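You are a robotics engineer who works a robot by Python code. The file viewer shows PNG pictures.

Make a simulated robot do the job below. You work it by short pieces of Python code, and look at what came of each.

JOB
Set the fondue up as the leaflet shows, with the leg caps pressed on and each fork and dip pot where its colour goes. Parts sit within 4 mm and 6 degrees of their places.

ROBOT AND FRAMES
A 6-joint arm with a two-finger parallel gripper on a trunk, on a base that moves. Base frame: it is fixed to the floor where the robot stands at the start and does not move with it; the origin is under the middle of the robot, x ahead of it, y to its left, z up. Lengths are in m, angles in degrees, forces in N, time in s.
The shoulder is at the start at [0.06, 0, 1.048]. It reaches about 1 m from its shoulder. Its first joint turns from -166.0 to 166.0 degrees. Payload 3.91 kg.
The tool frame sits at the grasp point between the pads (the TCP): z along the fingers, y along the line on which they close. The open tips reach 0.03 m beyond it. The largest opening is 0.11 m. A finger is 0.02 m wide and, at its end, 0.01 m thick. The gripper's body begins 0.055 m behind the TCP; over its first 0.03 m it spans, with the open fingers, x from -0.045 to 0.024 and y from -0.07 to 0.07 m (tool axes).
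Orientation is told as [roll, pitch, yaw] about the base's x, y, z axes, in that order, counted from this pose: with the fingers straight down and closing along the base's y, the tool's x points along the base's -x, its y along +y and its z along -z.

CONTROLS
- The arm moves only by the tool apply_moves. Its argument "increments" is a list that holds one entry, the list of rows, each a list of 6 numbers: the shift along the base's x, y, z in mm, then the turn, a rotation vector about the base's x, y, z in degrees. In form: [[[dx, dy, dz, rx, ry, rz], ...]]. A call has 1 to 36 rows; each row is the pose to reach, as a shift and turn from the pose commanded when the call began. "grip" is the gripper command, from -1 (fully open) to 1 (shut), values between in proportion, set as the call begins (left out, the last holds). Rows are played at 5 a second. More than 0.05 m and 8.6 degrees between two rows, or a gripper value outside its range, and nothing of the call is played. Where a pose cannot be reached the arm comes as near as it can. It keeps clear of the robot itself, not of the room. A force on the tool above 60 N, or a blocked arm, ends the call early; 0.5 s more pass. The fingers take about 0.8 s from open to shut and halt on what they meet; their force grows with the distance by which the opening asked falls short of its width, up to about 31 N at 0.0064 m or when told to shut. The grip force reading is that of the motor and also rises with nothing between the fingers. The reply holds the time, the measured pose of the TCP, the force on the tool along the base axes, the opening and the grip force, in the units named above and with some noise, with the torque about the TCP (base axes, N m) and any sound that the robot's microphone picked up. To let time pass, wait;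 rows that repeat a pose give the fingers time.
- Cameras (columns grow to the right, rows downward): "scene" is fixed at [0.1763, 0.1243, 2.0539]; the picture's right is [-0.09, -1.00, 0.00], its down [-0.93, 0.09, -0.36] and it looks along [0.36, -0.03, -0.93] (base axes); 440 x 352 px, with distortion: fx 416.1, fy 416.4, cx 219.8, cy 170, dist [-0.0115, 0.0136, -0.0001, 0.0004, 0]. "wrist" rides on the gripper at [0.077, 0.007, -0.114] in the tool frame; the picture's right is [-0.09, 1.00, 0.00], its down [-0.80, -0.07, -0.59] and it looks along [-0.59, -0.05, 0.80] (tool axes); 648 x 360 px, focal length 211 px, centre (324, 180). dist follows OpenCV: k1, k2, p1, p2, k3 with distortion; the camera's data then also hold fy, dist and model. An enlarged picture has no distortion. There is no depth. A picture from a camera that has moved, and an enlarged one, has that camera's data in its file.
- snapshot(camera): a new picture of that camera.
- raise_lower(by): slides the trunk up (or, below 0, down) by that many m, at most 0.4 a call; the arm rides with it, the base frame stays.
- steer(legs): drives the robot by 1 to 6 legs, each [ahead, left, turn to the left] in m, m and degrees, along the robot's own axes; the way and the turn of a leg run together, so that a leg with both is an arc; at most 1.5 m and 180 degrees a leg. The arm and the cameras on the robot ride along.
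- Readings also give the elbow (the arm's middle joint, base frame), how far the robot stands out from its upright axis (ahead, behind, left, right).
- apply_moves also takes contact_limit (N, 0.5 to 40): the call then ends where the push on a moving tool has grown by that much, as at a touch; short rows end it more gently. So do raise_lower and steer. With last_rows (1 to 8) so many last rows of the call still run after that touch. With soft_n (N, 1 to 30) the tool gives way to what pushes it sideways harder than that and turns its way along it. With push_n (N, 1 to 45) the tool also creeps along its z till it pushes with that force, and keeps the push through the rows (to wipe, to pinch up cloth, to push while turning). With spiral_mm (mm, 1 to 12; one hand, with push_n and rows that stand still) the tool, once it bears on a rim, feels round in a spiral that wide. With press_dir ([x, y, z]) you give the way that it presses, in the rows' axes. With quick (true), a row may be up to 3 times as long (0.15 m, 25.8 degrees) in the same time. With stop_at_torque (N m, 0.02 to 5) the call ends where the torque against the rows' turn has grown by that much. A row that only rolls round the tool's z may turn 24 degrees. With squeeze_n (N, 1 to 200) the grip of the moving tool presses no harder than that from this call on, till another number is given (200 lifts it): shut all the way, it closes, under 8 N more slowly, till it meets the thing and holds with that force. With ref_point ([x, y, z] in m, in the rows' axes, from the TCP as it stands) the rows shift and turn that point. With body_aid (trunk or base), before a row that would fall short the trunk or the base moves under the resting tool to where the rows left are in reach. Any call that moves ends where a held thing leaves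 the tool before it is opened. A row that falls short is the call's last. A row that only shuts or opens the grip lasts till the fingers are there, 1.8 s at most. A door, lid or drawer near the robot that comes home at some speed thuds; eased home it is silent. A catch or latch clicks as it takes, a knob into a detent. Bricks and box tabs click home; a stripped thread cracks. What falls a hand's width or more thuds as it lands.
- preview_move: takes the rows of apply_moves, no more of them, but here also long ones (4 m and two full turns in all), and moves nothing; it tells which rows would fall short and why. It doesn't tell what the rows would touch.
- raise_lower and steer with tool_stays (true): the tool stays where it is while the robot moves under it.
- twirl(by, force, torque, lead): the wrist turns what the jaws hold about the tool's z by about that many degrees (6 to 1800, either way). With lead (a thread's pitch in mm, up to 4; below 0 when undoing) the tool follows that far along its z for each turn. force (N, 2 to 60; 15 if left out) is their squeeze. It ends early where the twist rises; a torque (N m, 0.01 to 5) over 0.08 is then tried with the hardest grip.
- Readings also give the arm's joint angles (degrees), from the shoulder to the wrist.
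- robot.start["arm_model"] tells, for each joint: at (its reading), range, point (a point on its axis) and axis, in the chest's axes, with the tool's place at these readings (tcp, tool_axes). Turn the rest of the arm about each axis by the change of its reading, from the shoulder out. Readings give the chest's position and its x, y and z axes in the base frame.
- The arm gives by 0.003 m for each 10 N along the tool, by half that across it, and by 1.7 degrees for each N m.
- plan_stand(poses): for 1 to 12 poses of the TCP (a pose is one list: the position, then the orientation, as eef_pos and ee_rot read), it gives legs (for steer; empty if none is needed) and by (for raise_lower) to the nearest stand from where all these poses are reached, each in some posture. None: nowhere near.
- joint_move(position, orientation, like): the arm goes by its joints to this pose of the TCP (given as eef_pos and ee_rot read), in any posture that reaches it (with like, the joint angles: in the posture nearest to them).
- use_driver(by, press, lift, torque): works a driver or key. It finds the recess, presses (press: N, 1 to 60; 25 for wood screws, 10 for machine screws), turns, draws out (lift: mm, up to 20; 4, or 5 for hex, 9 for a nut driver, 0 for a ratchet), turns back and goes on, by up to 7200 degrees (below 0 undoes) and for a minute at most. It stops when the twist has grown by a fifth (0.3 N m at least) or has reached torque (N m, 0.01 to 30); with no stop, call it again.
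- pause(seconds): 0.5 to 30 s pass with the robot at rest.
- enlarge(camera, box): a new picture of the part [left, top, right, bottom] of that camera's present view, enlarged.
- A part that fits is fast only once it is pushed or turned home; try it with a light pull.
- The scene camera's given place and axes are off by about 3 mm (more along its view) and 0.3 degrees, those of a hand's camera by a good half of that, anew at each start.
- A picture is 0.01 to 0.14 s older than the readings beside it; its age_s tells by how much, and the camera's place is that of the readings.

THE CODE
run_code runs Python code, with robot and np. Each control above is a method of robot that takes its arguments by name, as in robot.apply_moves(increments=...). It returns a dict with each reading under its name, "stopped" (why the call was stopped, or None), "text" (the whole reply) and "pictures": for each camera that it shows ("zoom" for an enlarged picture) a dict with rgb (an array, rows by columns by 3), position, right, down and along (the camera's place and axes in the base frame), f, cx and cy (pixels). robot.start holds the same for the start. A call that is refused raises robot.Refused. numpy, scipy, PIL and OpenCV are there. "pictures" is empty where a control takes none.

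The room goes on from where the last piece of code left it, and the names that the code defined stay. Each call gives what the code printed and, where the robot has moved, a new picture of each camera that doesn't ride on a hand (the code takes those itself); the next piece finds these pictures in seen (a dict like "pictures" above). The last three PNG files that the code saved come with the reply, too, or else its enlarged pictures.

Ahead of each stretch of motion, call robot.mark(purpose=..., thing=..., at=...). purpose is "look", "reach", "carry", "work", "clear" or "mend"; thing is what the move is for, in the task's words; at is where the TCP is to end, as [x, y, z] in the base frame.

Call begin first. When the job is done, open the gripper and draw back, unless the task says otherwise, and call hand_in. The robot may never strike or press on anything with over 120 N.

Request:
begin()

```text
The code runs in /workdir/runs/start0.
time_s: 0.0
eef_pos: [0.1556, -0.4389, 1.0506]
ee_rot: [0.0, 0.0, 0.0]
ft_force: [0.1, -1.0, 0.4]
moment: [-0.01, 0.01, -0.01]
width: 0.1097
grasp_force: 0.1
joint angles: [69.2, 25.6, 0.0, 90.2, 0.0, 64.1, -69.2]
elbow: [0.1113, -0.1329, 1.4586]
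trunk travel left (down, up): [-0.463, 0.077]
robot x, y, heading: [0.0015, 0.0018, -0.3]
stands out: [0.28, 0.28, 0.28, 0.509]
chest position: [0.0002, -0.0018, 1.0491]
chest axes: [[1.0, 0.0, 0.0001], [0.0, 1.0, 0.0013], [-0.0001, -0.0013, 1.0]]
at 0 s; pictures: scene
```

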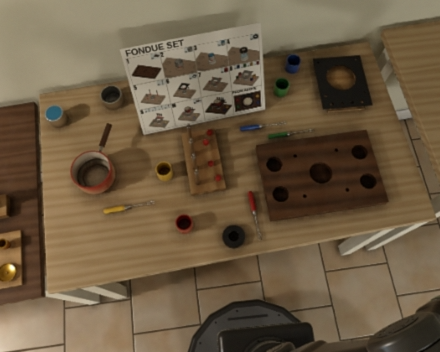

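```python
print(robot.start.keys())
print(robot.start['arm_model'])
from PIL import Image
import cv2
def save(p,name,scale=1):
    im=Image.fromarray(np.asarray(p['rgb']).astype(np.uint8))
    if scale!=1: im=im.resize((int(im.width*scale),int(im.height*scale)),Image.LANCZOS)
    im.save(name)
r=robot.enlarge(camera='scene',box=[115,15,275,143])
z=r['pictures']['zoom']; print({k:v for k,v in z.items() if k!='rgb'}, z['rgb'].shape)
save(z,'leaflet.png')
```

```text
dict_keys(['stopped', 'text', 'time_s', 'eef_pos', 'ee_rot', 'ft_force', 'moment', 'width', 'grasp_force', 'joint angles', 'elbow', 'trunk travel left (down, up)', 'robot x, y, heading', 'stands out', 'chest position', 'chest axes', 'pictures', 'arm_model'])
{'at': [69.25, 25.6, 0.0, 90.24, -0.01, 64.14, -69.24], 'range': [[-164.0, 164.0], [-84.0, 118.0], [0.0, 0.0], [2.0, 152.0], [-164.0, 164.0], [-115.0, 115.0], [-172.0, 172.0]], 'point': [[0.0601, 0.0012, -0.1799], [0.0601, 0.0014, 0.0001], [0.0798, -0.0506, 0.1165], [0.11, -0.1296, 0.4097], [0.139, -0.2063, 0.3146], [0.1561, -0.4356, 0.2082], [0.1561, -0.4357, 0.1382]], 'axis': [[-0.0001, -0.0013, -1.0], [0.9351, 0.3543, -0.0006], [0.0, 0.0, 0.0], [0.9351, 0.3543, -0.0006], [0.3188, -0.8422, -0.4348], [0.9351, 0.3544, -0.0008], [-0.0002, -0.0017, -1.0]], 'slides': [False, False, False, False, False, False, False], 'tcp': [0.1561, -0.4359, 0.0032], 'tool_axes': [[-1.0, 0.0, 0.0002], [0.0, 1.0, -0.0017], [-0.0002, -0.0017, -1.0]]}
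{'position': array([0.1763, 0.1243, 2.0539]), 'right': array([-0.0933, -0.9956,  0.    ]), 'down': array([-0.9289,  0.0871, -0.3599]), 'along': array([ 0.3583, -0.0336, -0.933 ]), 'f': 1138.9, 'cx': 288.1, 'cy': 424.6, 'age_s': 0.063} (351, 440, 3)
at 0 s; pictures: leaflet.png
```

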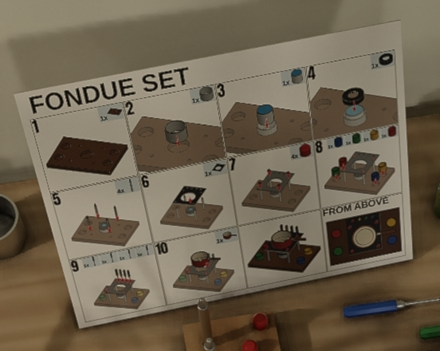

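```python
def zoom(box,cam='scene'):
    return robot.enlarge(camera=cam,box=[float(b) for b in box])['pictures']['zoom']
def tile(boxes,name,cols=2,scale=2,cam='scene'):
    ims=[]
    for b in boxes:
        z=zoom(b,cam); im=Image.fromarray(z['rgb'].astype(np.uint8)); ims.append(im.resize((im.width*scale,im.height*scale),Image.BICUBIC))
    w=max(i.width for i in ims);h=max(i.height for i in ims)
    rows=(len(ims)+cols-1)//cols
    T=Image.new('RGB',(w*cols,h*rows))
    for k,i in enumerate(ims): T.paste(i,((k%cols)*w,(k//cols)*h))
    T.save(name)
tile([[122,40,195,98],[190,28,263,86],[130,78,203,136],[192,66,265,124]],'l1.png')
```

```text
at 0 s; pictures: l1.png
```

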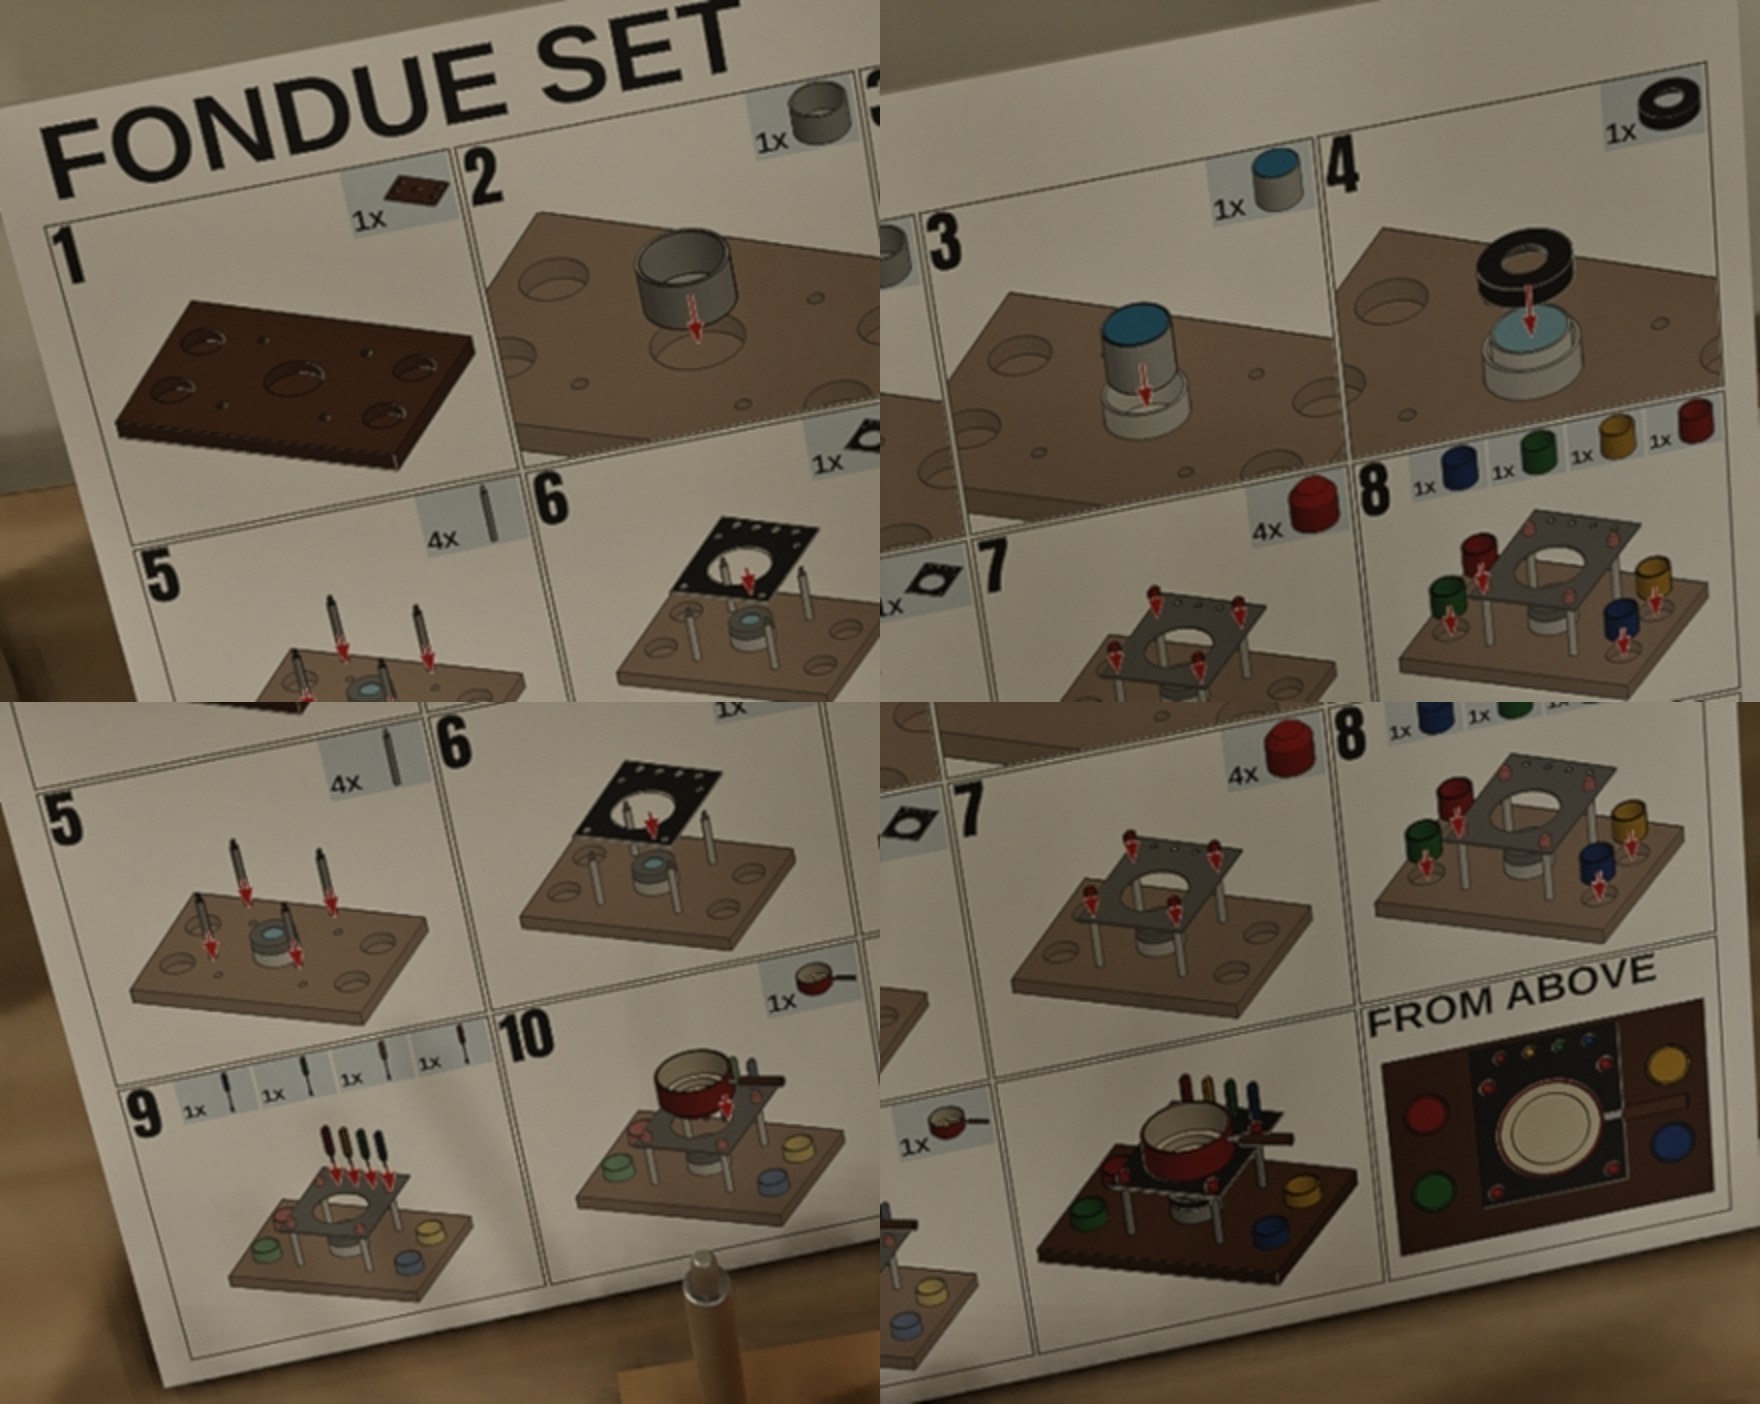

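```python
tile([[230,86,267,116],[198,92,235,122],[135,102,172,132],[160,72,197,102]],'l2.png')
tile([[250,120,395,236],[300,48,385,116],[168,124,243,200],[235,45,325,145]],'p1.png')
tile([[38,78,132,153],[62,118,162,220],[148,155,228,240],[205,180,285,255]],'p2.png')
```

```text
at 0 s; pictures: l2.png, p1.png, p2.png
```

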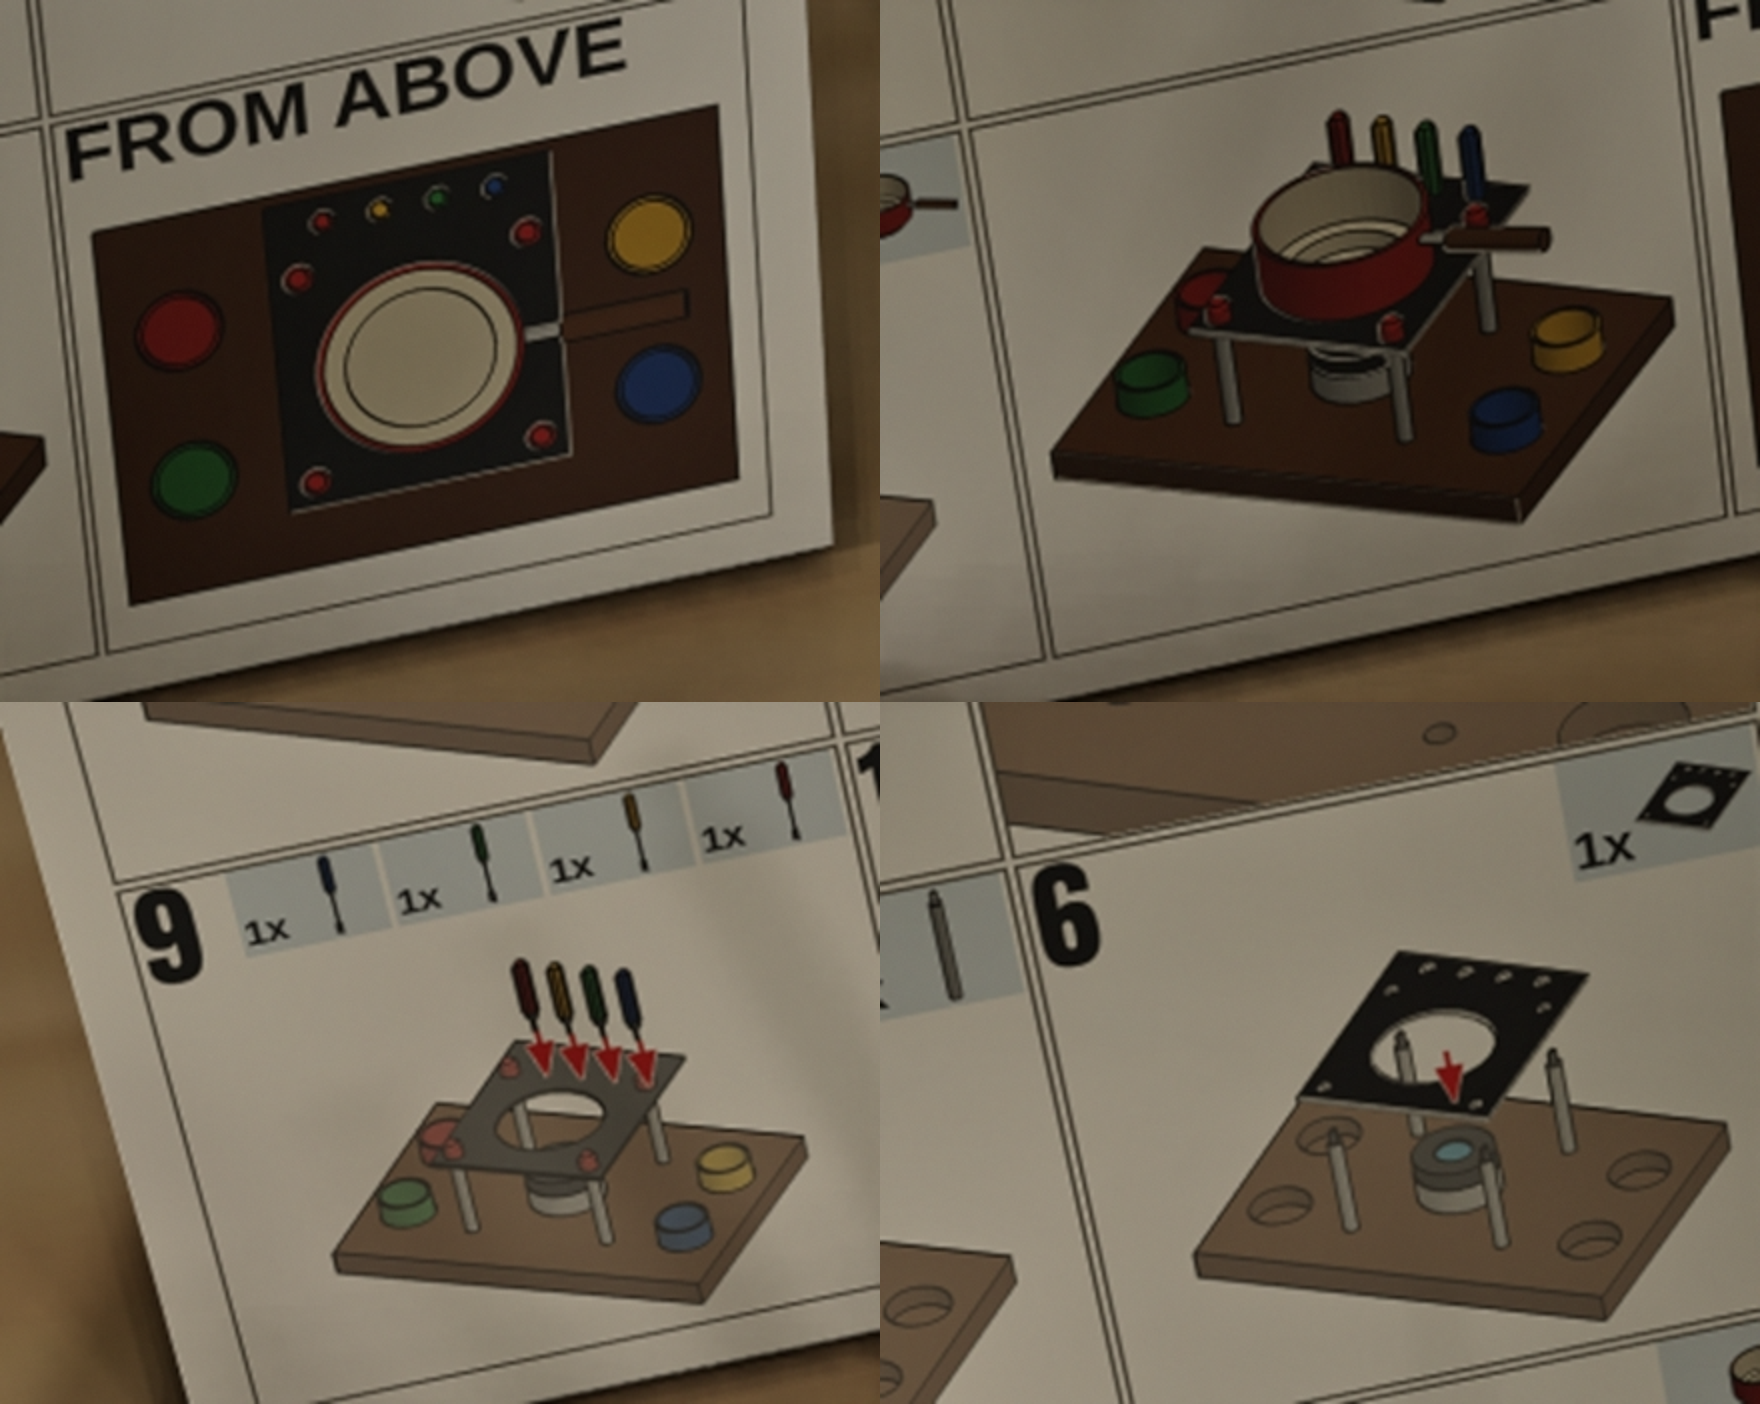

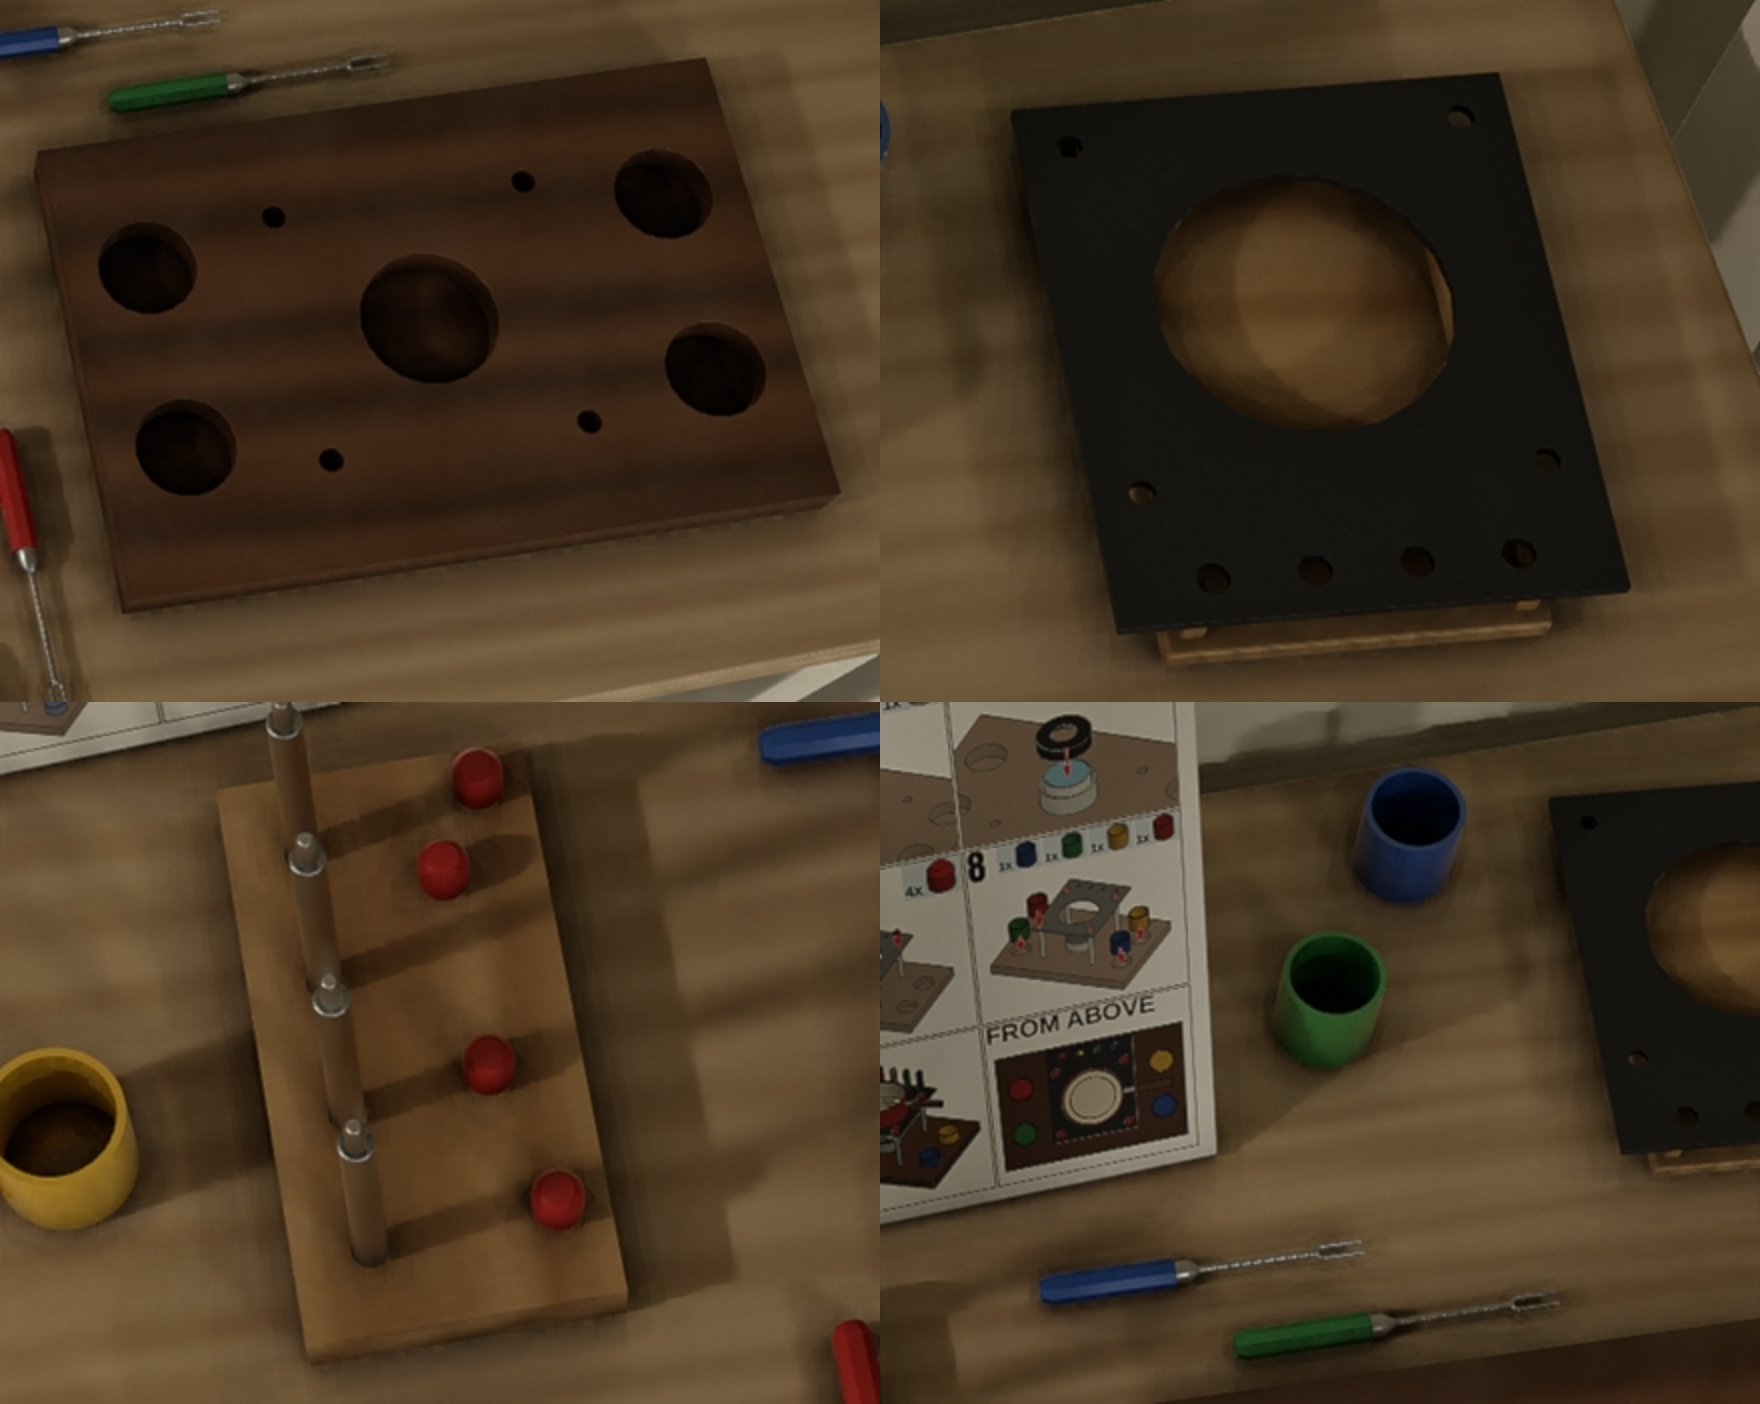

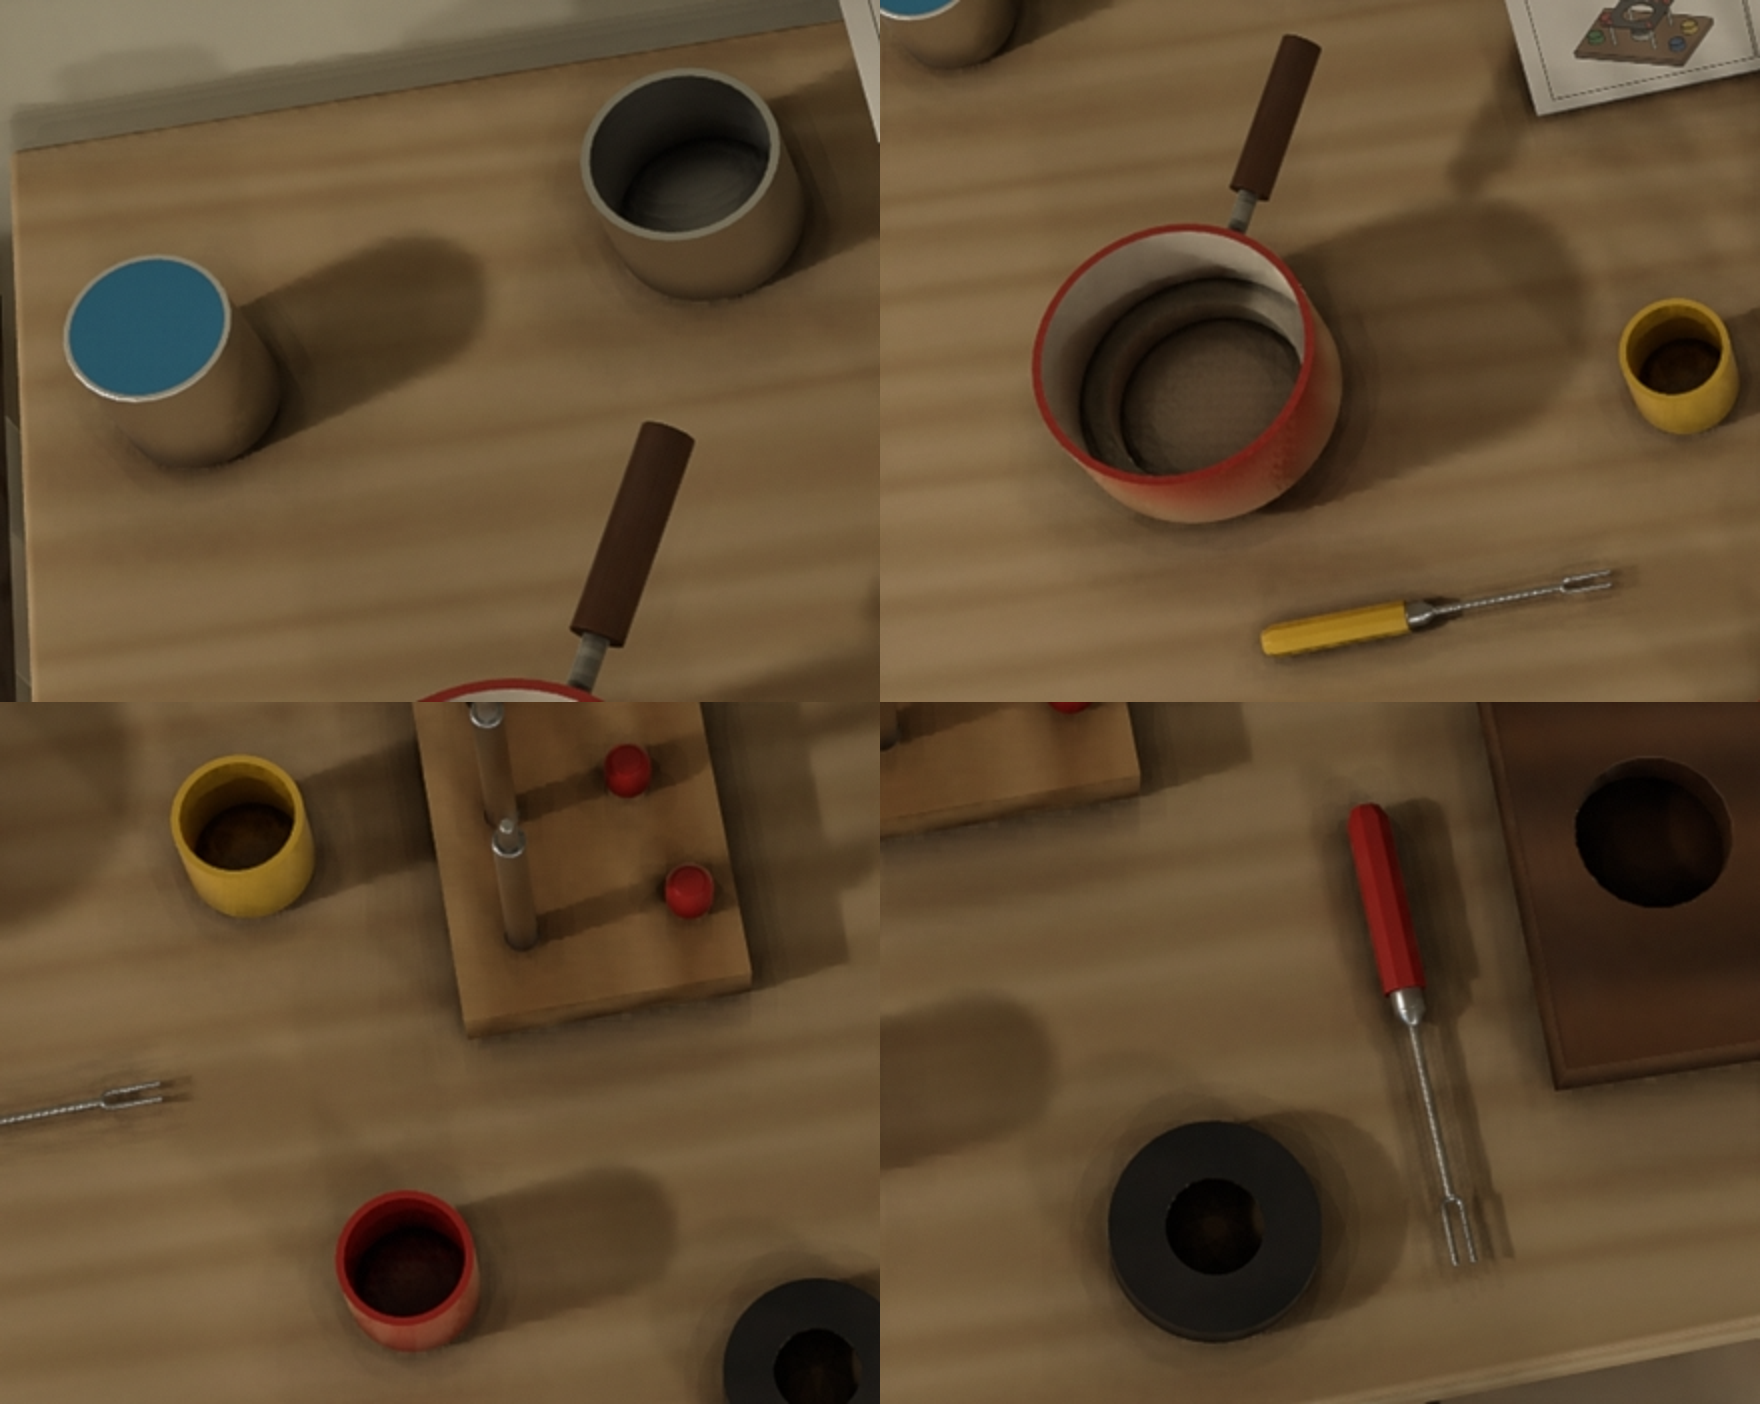

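```python
r=robot.snapshot(camera='wrist'); w0=r['pictures']['wrist']; print({k:v for k,v in w0.items() if k!='rgb'}); save(w0,'w0.png',2)
print(r['text'])
s0=robot.start['pictures']['scene']; print({k:v for k,v in s0.items() if k!='rgb'}); save(s0,'s0.png',3)
```

```text
{'position': array([ 0.077 , -0.4327,  1.1635]), 'right': array([0.0891, 0.996 , 0.0018]), 'down': array([ 0.8012, -0.0728,  0.594 ]), 'along': array([ 0.5918, -0.0515, -0.8045]), 'f': 211.3, 'cx': 324.0, 'cy': 180.0, 'age_s': 0.049}
taken
{'position': array([0.1763, 0.1243, 2.0539]), 'right': array([-0.0933, -0.9956,  0.    ]), 'down': array([-0.9289,  0.0871, -0.3599]), 'along': array([ 0.3583, -0.0336, -0.933 ]), 'f': 416.1, 'cx': 219.8, 'cy': 170.0, 'fy': 416.4, 'dist': array([-0.0115,  0.0136, -0.0001,  0.0004,  0.    ]), 'model': 'radial', 'age_s': 0.063}
at 0 s; pictures: w0.png, s0.png
```

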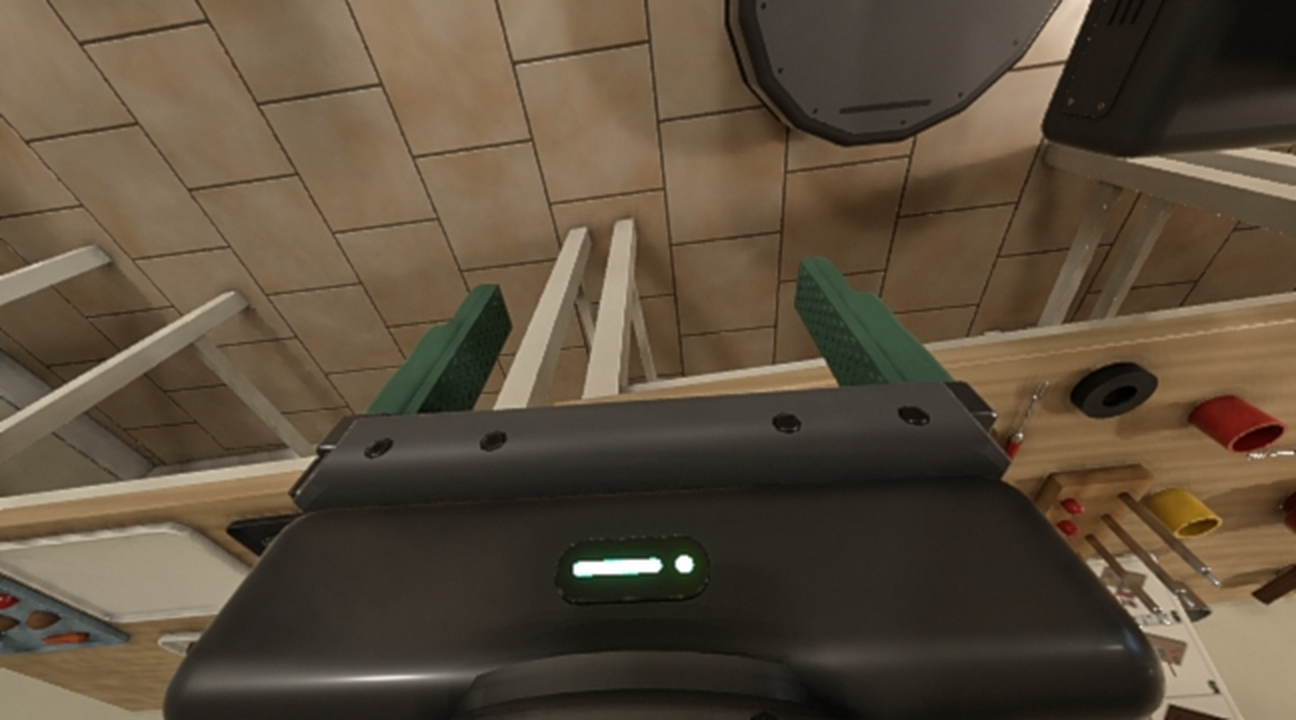

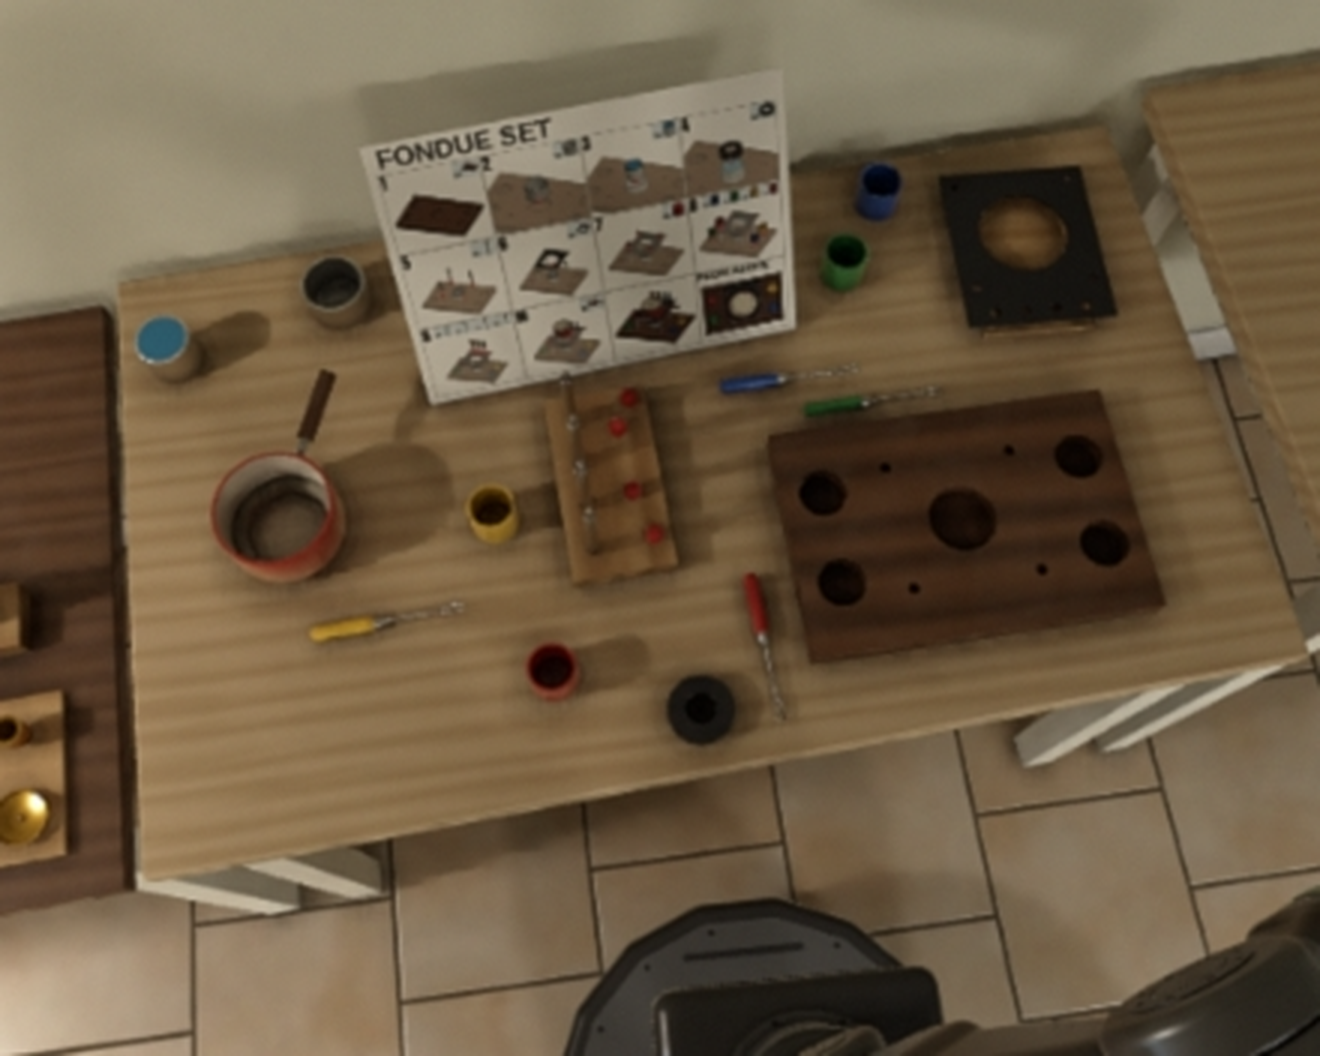

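```python
import pickle, os
Z={}
def zs(name,box,cam='scene',scale=2):
    z=zoom(box,cam); Z[name]=z; save(z,name+'.png',scale); return z
def ray(p,u,v,scale=1):
    # u,v in pixel-centre coords of the picture saved with that scale
    u=(u+0.5)/scale-0.5; v=(v+0.5)/scale-0.5
    x=(u-p['cx'])/p['f']; y=(v-p['cy'])/p.get('fy',p['f'])
    if 'dist' in p:
        xy=cv2.undistortPoints(np.array([[[x,y]]],float),np.eye(3),np.array(p['dist']))[0,0]; x,y=xy
    d=x*np.array(p['right'])+y*np.array(p['down'])+np.array(p['along'])
    return np.array(p['position'],float),d/np.linalg.norm(d)
def onz(p,u,v,z,scale=1):
    o,d=ray(p,u,v,scale); return o+d*(z-o[2])/d[2]
def tri(rays):
    A=np.zeros((3,3));b=np.zeros(3)
    for o,d in rays:
        M=np.eye(3)-np.outer(d,d);A+=M;b+=M@o
    X=np.linalg.solve(A,b)
    return X,[float(np.linalg.norm(np.cross(X-o,d))) for o,d in rays]
def proj(p,X,scale=1):
    X=np.atleast_2d(X)-np.array(p['position'])
    R=np.array([p['right'],p['down'],p['along']],float)
    c=X@np.linalg.inv(R)
    x=c[:,0]/c[:,2];y=c[:,1]/c[:,2]
    if 'dist' in p:
        k1,k2,p1,p2,k3=p['dist'];r2=x*x+y*y;k=1+k1*r2+k2*r2**2+k3*r2**3
        x,y=x*k+2*p1*x*y+p2*(r2+2*x*x),y*k+p1*(r2+2*y*y)+2*p2*x*y
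    uv=np.stack([x*p['f']+p['cx'],y*p.get('fy',p['f'])+p['cy']],1)
    return (uv+0.5)*scale-0.5
z=zs('wa',[490,170,648,258],'wrist');print({k:v for k,v in z.items() if k!='rgb'},z['rgb'].shape)
z=zs('wb',[500,225,648,310],'wrist')
z=zs('sa',[150,140,280,250],'scene',3);print({k:v for k,v in z.items() if k!='rgb'},z['rgb'].shape)
```

```text
{'position': array([ 0.077 , -0.4327,  1.1635]), 'right': array([0.0891, 0.996 , 0.0018]), 'down': array([ 0.8012, -0.0728,  0.594 ]), 'along': array([ 0.5918, -0.0515, -0.8045]), 'f': 864.4, 'cx': -677.5, 'cy': 40.9, 'age_s': 0.049} (360, 648, 3)
{'position': array([0.1763, 0.1243, 2.0539]), 'right': array([-0.0933, -0.9956,  0.    ]), 'down': array([-0.9289,  0.0871, -0.3599]), 'along': array([ 0.3583, -0.0336, -0.933 ]), 'f': 1326.5, 'cx': 235.3, 'cy': 95.4, 'age_s': 0.063} (351, 440, 3)
at 0 s; pictures: wa.png, wb.png, sa.png
```

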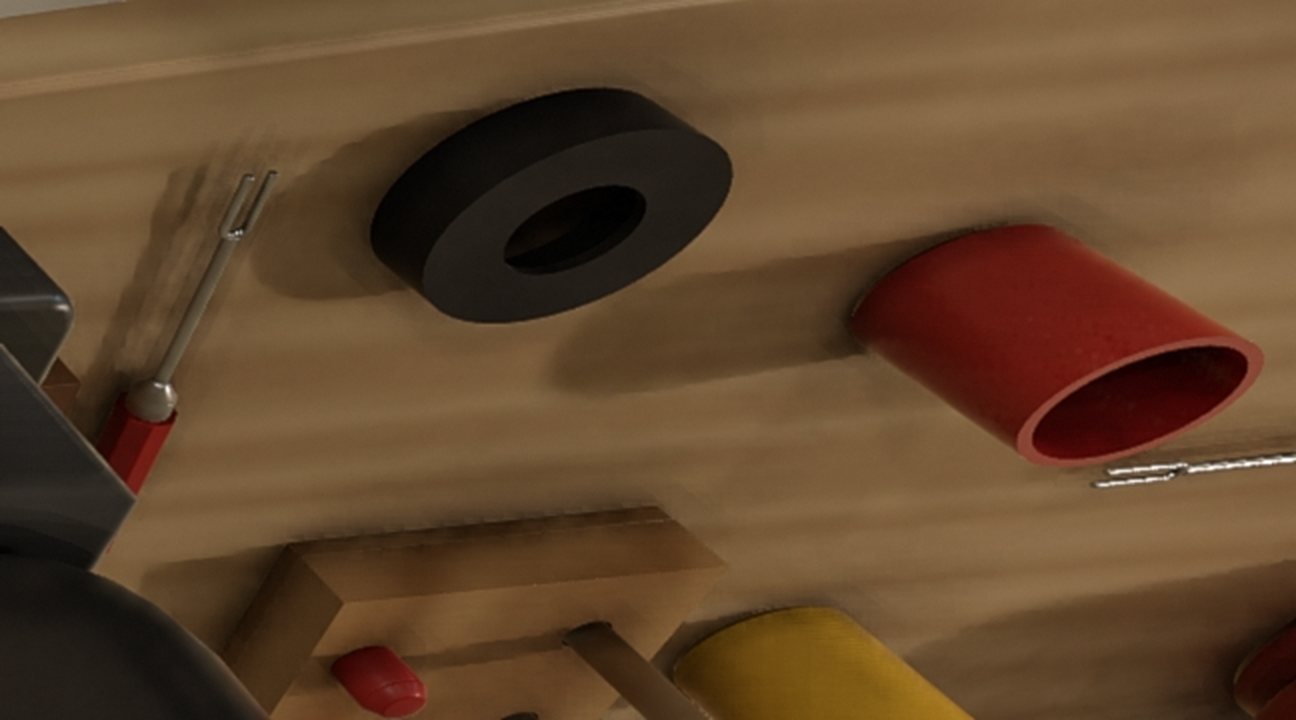

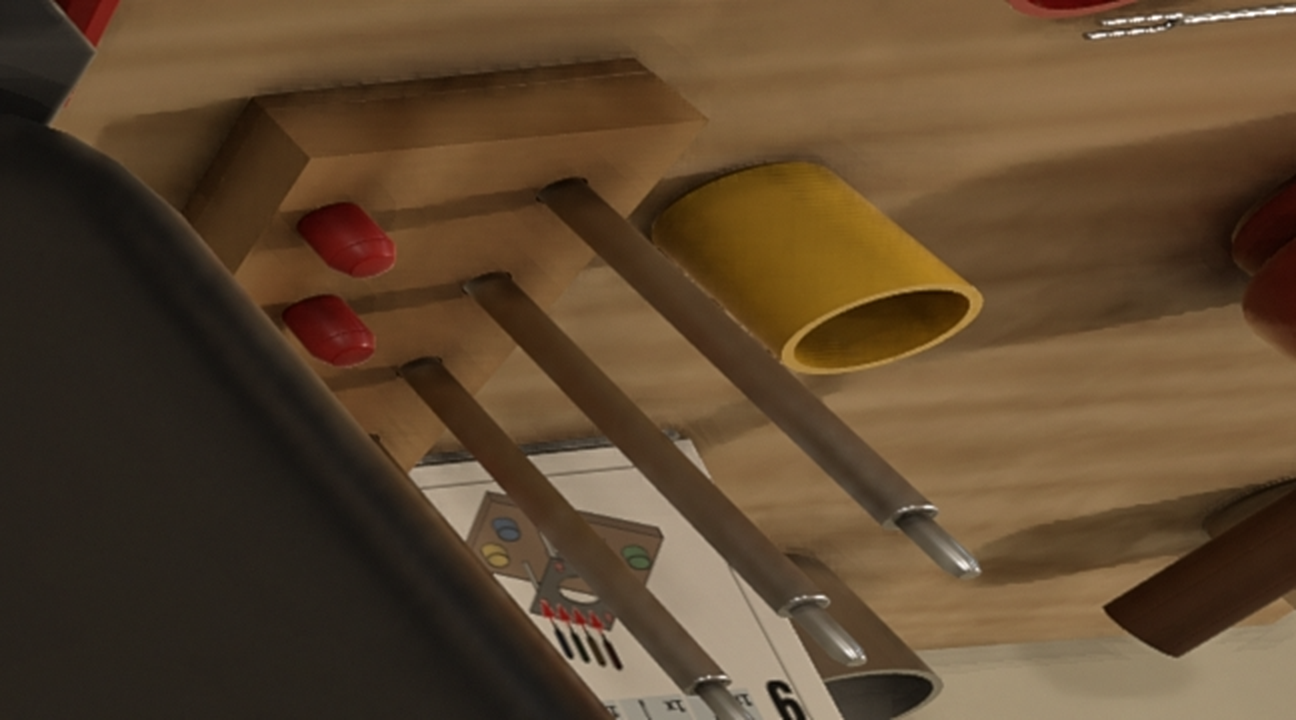

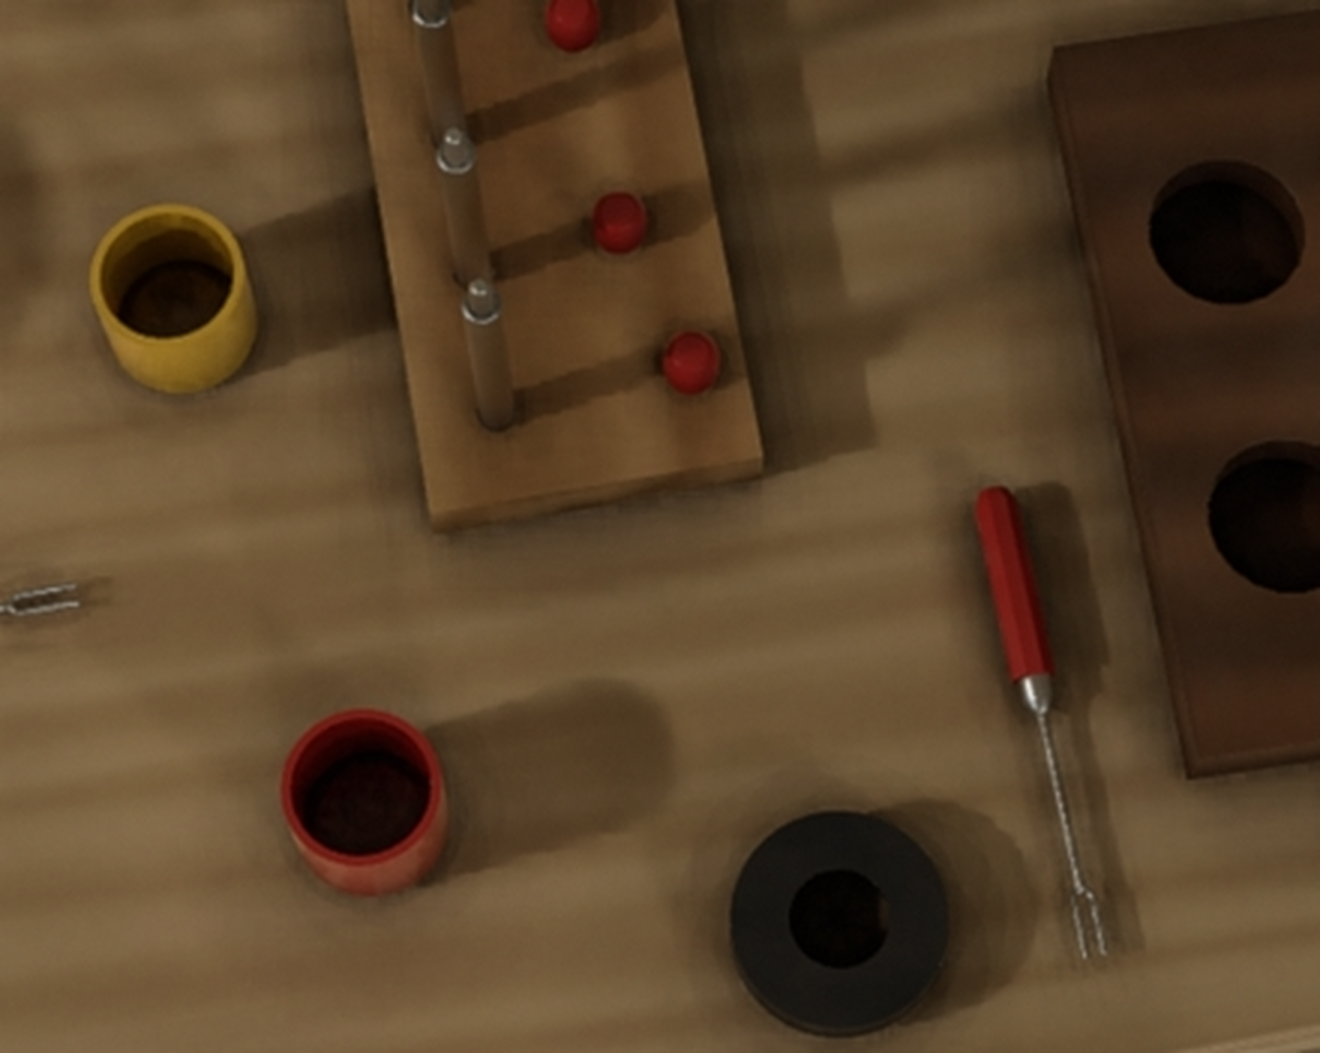

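```python
np.set_printoptions(precision=4,suppress=True,linewidth=150)
def T2(name,a,b):
    X,e=tri([ray(Z[a[0]],a[1],a[2],a[3]),ray(Z[b[0]],b[1],b[2],b[3])]);print(name,X,np.round(np.array(e)*1000,1));return X
T2('rack top near right',('wa',343,602,2),('sa',762,457,3))
T2('rack bot near right',('wa',292,545,2),('sa',762,475,3))
T2('rack top near left',('wa',727,565,2),('sa',431,514,3))
T2('rack bot near left',('wa',657,506,2),('sa',436,532,3))
T2('ring top',('wa',575,229,2),('sa',838,918,3))
T2('red pot top',('wa',1139,402,2),('sa',362,786,3))
T2('yel pot top',('wb',881,329,2),('sa',167,275,3))
T2('leg1 tip',('wb',968,571,2),('sa',480,288,3))
T2('leg1 shoulder',('wb',909,516,2),('sa',481,305,3))
T2('leg1 base',('wb',563,190,2),('sa',495,413,3))
T2('leg2 tip',('wb',853,658,2),('sa',454,137,3))
T2('cap1 top',('wb',375,262,2),('sa',691,355,3))
T2('fork tine',('wa',248,176,2),('sa',1104,955,3))
T2('fork tine',('wa',273,173,2),('sa',1085,958,3))
T2('fork ferrule',('wa',150,413,2),('sa',1034,678,3))
```

```text
rack top near right [0.5887 0.0683 0.8176] [1.5 1.5]
rack bot near right [0.5891 0.0684 0.7956] [2.4 2.4]
rack top near left [0.5786 0.1775 0.8189] [1.7 1.7]
rack bot near left [0.5794 0.1776 0.7954] [2.3 2.3]
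ring top [0.4348 0.0596 0.8118] [2.7 2.7]
red pot top [0.4835 0.2043 0.842 ] [2.7 2.7]
yel pot top [0.6608 0.2568 0.8421] [1.7 1.7]
leg1 tip [0.6102 0.1529 0.9366] [1.4 1.4]
leg1 shoulder [0.6105 0.1533 0.9219] [1.3 1.3]
leg1 base [0.6115 0.1542 0.8189] [1.6 1.6]
leg2 tip [0.6607 0.1571 0.9362] [1.2 1.2]
cap1 top [0.6197 0.0889 0.8352] [1.8 1.8]
fork tine [ 0.418  -0.0239  0.7999] [2.3 2.3]
fork tine [ 0.4175 -0.0177  0.8001] [2.4 2.4]
fork ferrule [ 0.5102 -0.0129  0.802 ] [1.7 1.7]
at 0 s; pictures: none, as the robot has not moved
```

```python
def rect(p,x0,x1,y0,y1,z,res=0.0005):
    # top view: up=+x, right=-y
    xs=np.arange(x1,x0,-res); ys=np.arange(y1,y0,-res)
    X,Y=np.meshgrid(xs,ys,indexing='ij')
    P=np.stack([X.ravel(),Y.ravel(),np.full(X.size,z)],1)
    uv=proj(p,P).astype(np.float32)
    img=cv2.remap(p['rgb'].astype(np.uint8),uv[:,0].reshape(X.shape),uv[:,1].reshape(X.shape),cv2.INTER_CUBIC)
    return img
def szoom_at(X,half=37):
    u,v=proj(s0,X)[0]
    return zoom([max(0,u-half),max(0,v-half*0.8),min(440,u+half),min(352,v+half*0.8)])
def gam(img,g=0.6):
    return (255*(np.asarray(img)/255.0)**g).astype(np.uint8)
for nm,(u,v) in dict(cup=(333/3,283/3),can=(163/3,340/3),pot=(272/3,512/3),blue=(880/3,182/3),green=(845/3,254/3),plate=(1022/3,233/3),board=(963/3,518/3),tFL=(140/3,878/3),tFR=(1305/3,655/3),tBL=(120/3,285/3),tBR=(1105/3,125/3),lfL=(432/3,404/3),lfR=(796/3,330/3)).items():
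    print(nm,onz(s0,u,v,0.795),onz(s0,u,v,0.845))
tile([[252,135,325,193],[315,122,388,180],[258,170,331,228],[320,158,393,216]],'b.png')
im=Image.open('b.png');Image.fromarray(gam(im)).save('b.png')
```

```text
cup [0.9769 0.4308 0.795 ] [0.9451 0.4187 0.845 ]
can [0.9199 0.6246 0.795 ] [0.8904 0.6047 0.845 ]
pot [0.6965 0.4964 0.795 ] [0.6759 0.4816 0.845 ]
blue [ 1.056  -0.2249  0.795 ] [ 1.0211 -0.211   0.845 ]
green [ 0.96   -0.1681  0.795 ] [ 0.9289 -0.1564  0.845 ]
plate [ 0.9692 -0.3809  0.795 ] [ 0.9377 -0.3609  0.845 ]
board [ 0.62   -0.2462  0.795 ] [ 0.6024 -0.2315  0.845 ]
tFL [0.3251 0.6179 0.795 ] [0.3192 0.5983 0.845 ]
tFR [ 0.4371 -0.572   0.795 ] [ 0.4267 -0.5443  0.845 ]
tBL [0.9977 0.6782 0.795 ] [0.9651 0.6562 0.845 ]
tBR [ 1.1132 -0.5134  0.795 ] [ 1.0759 -0.4881  0.845 ]
lfL [0.8099 0.3203 0.795 ] [0.7847 0.3125 0.845 ]
lfR [ 0.8649 -0.0973  0.795 ] [ 0.8376 -0.0885  0.845 ]
at 0 s; pictures: b.png
```

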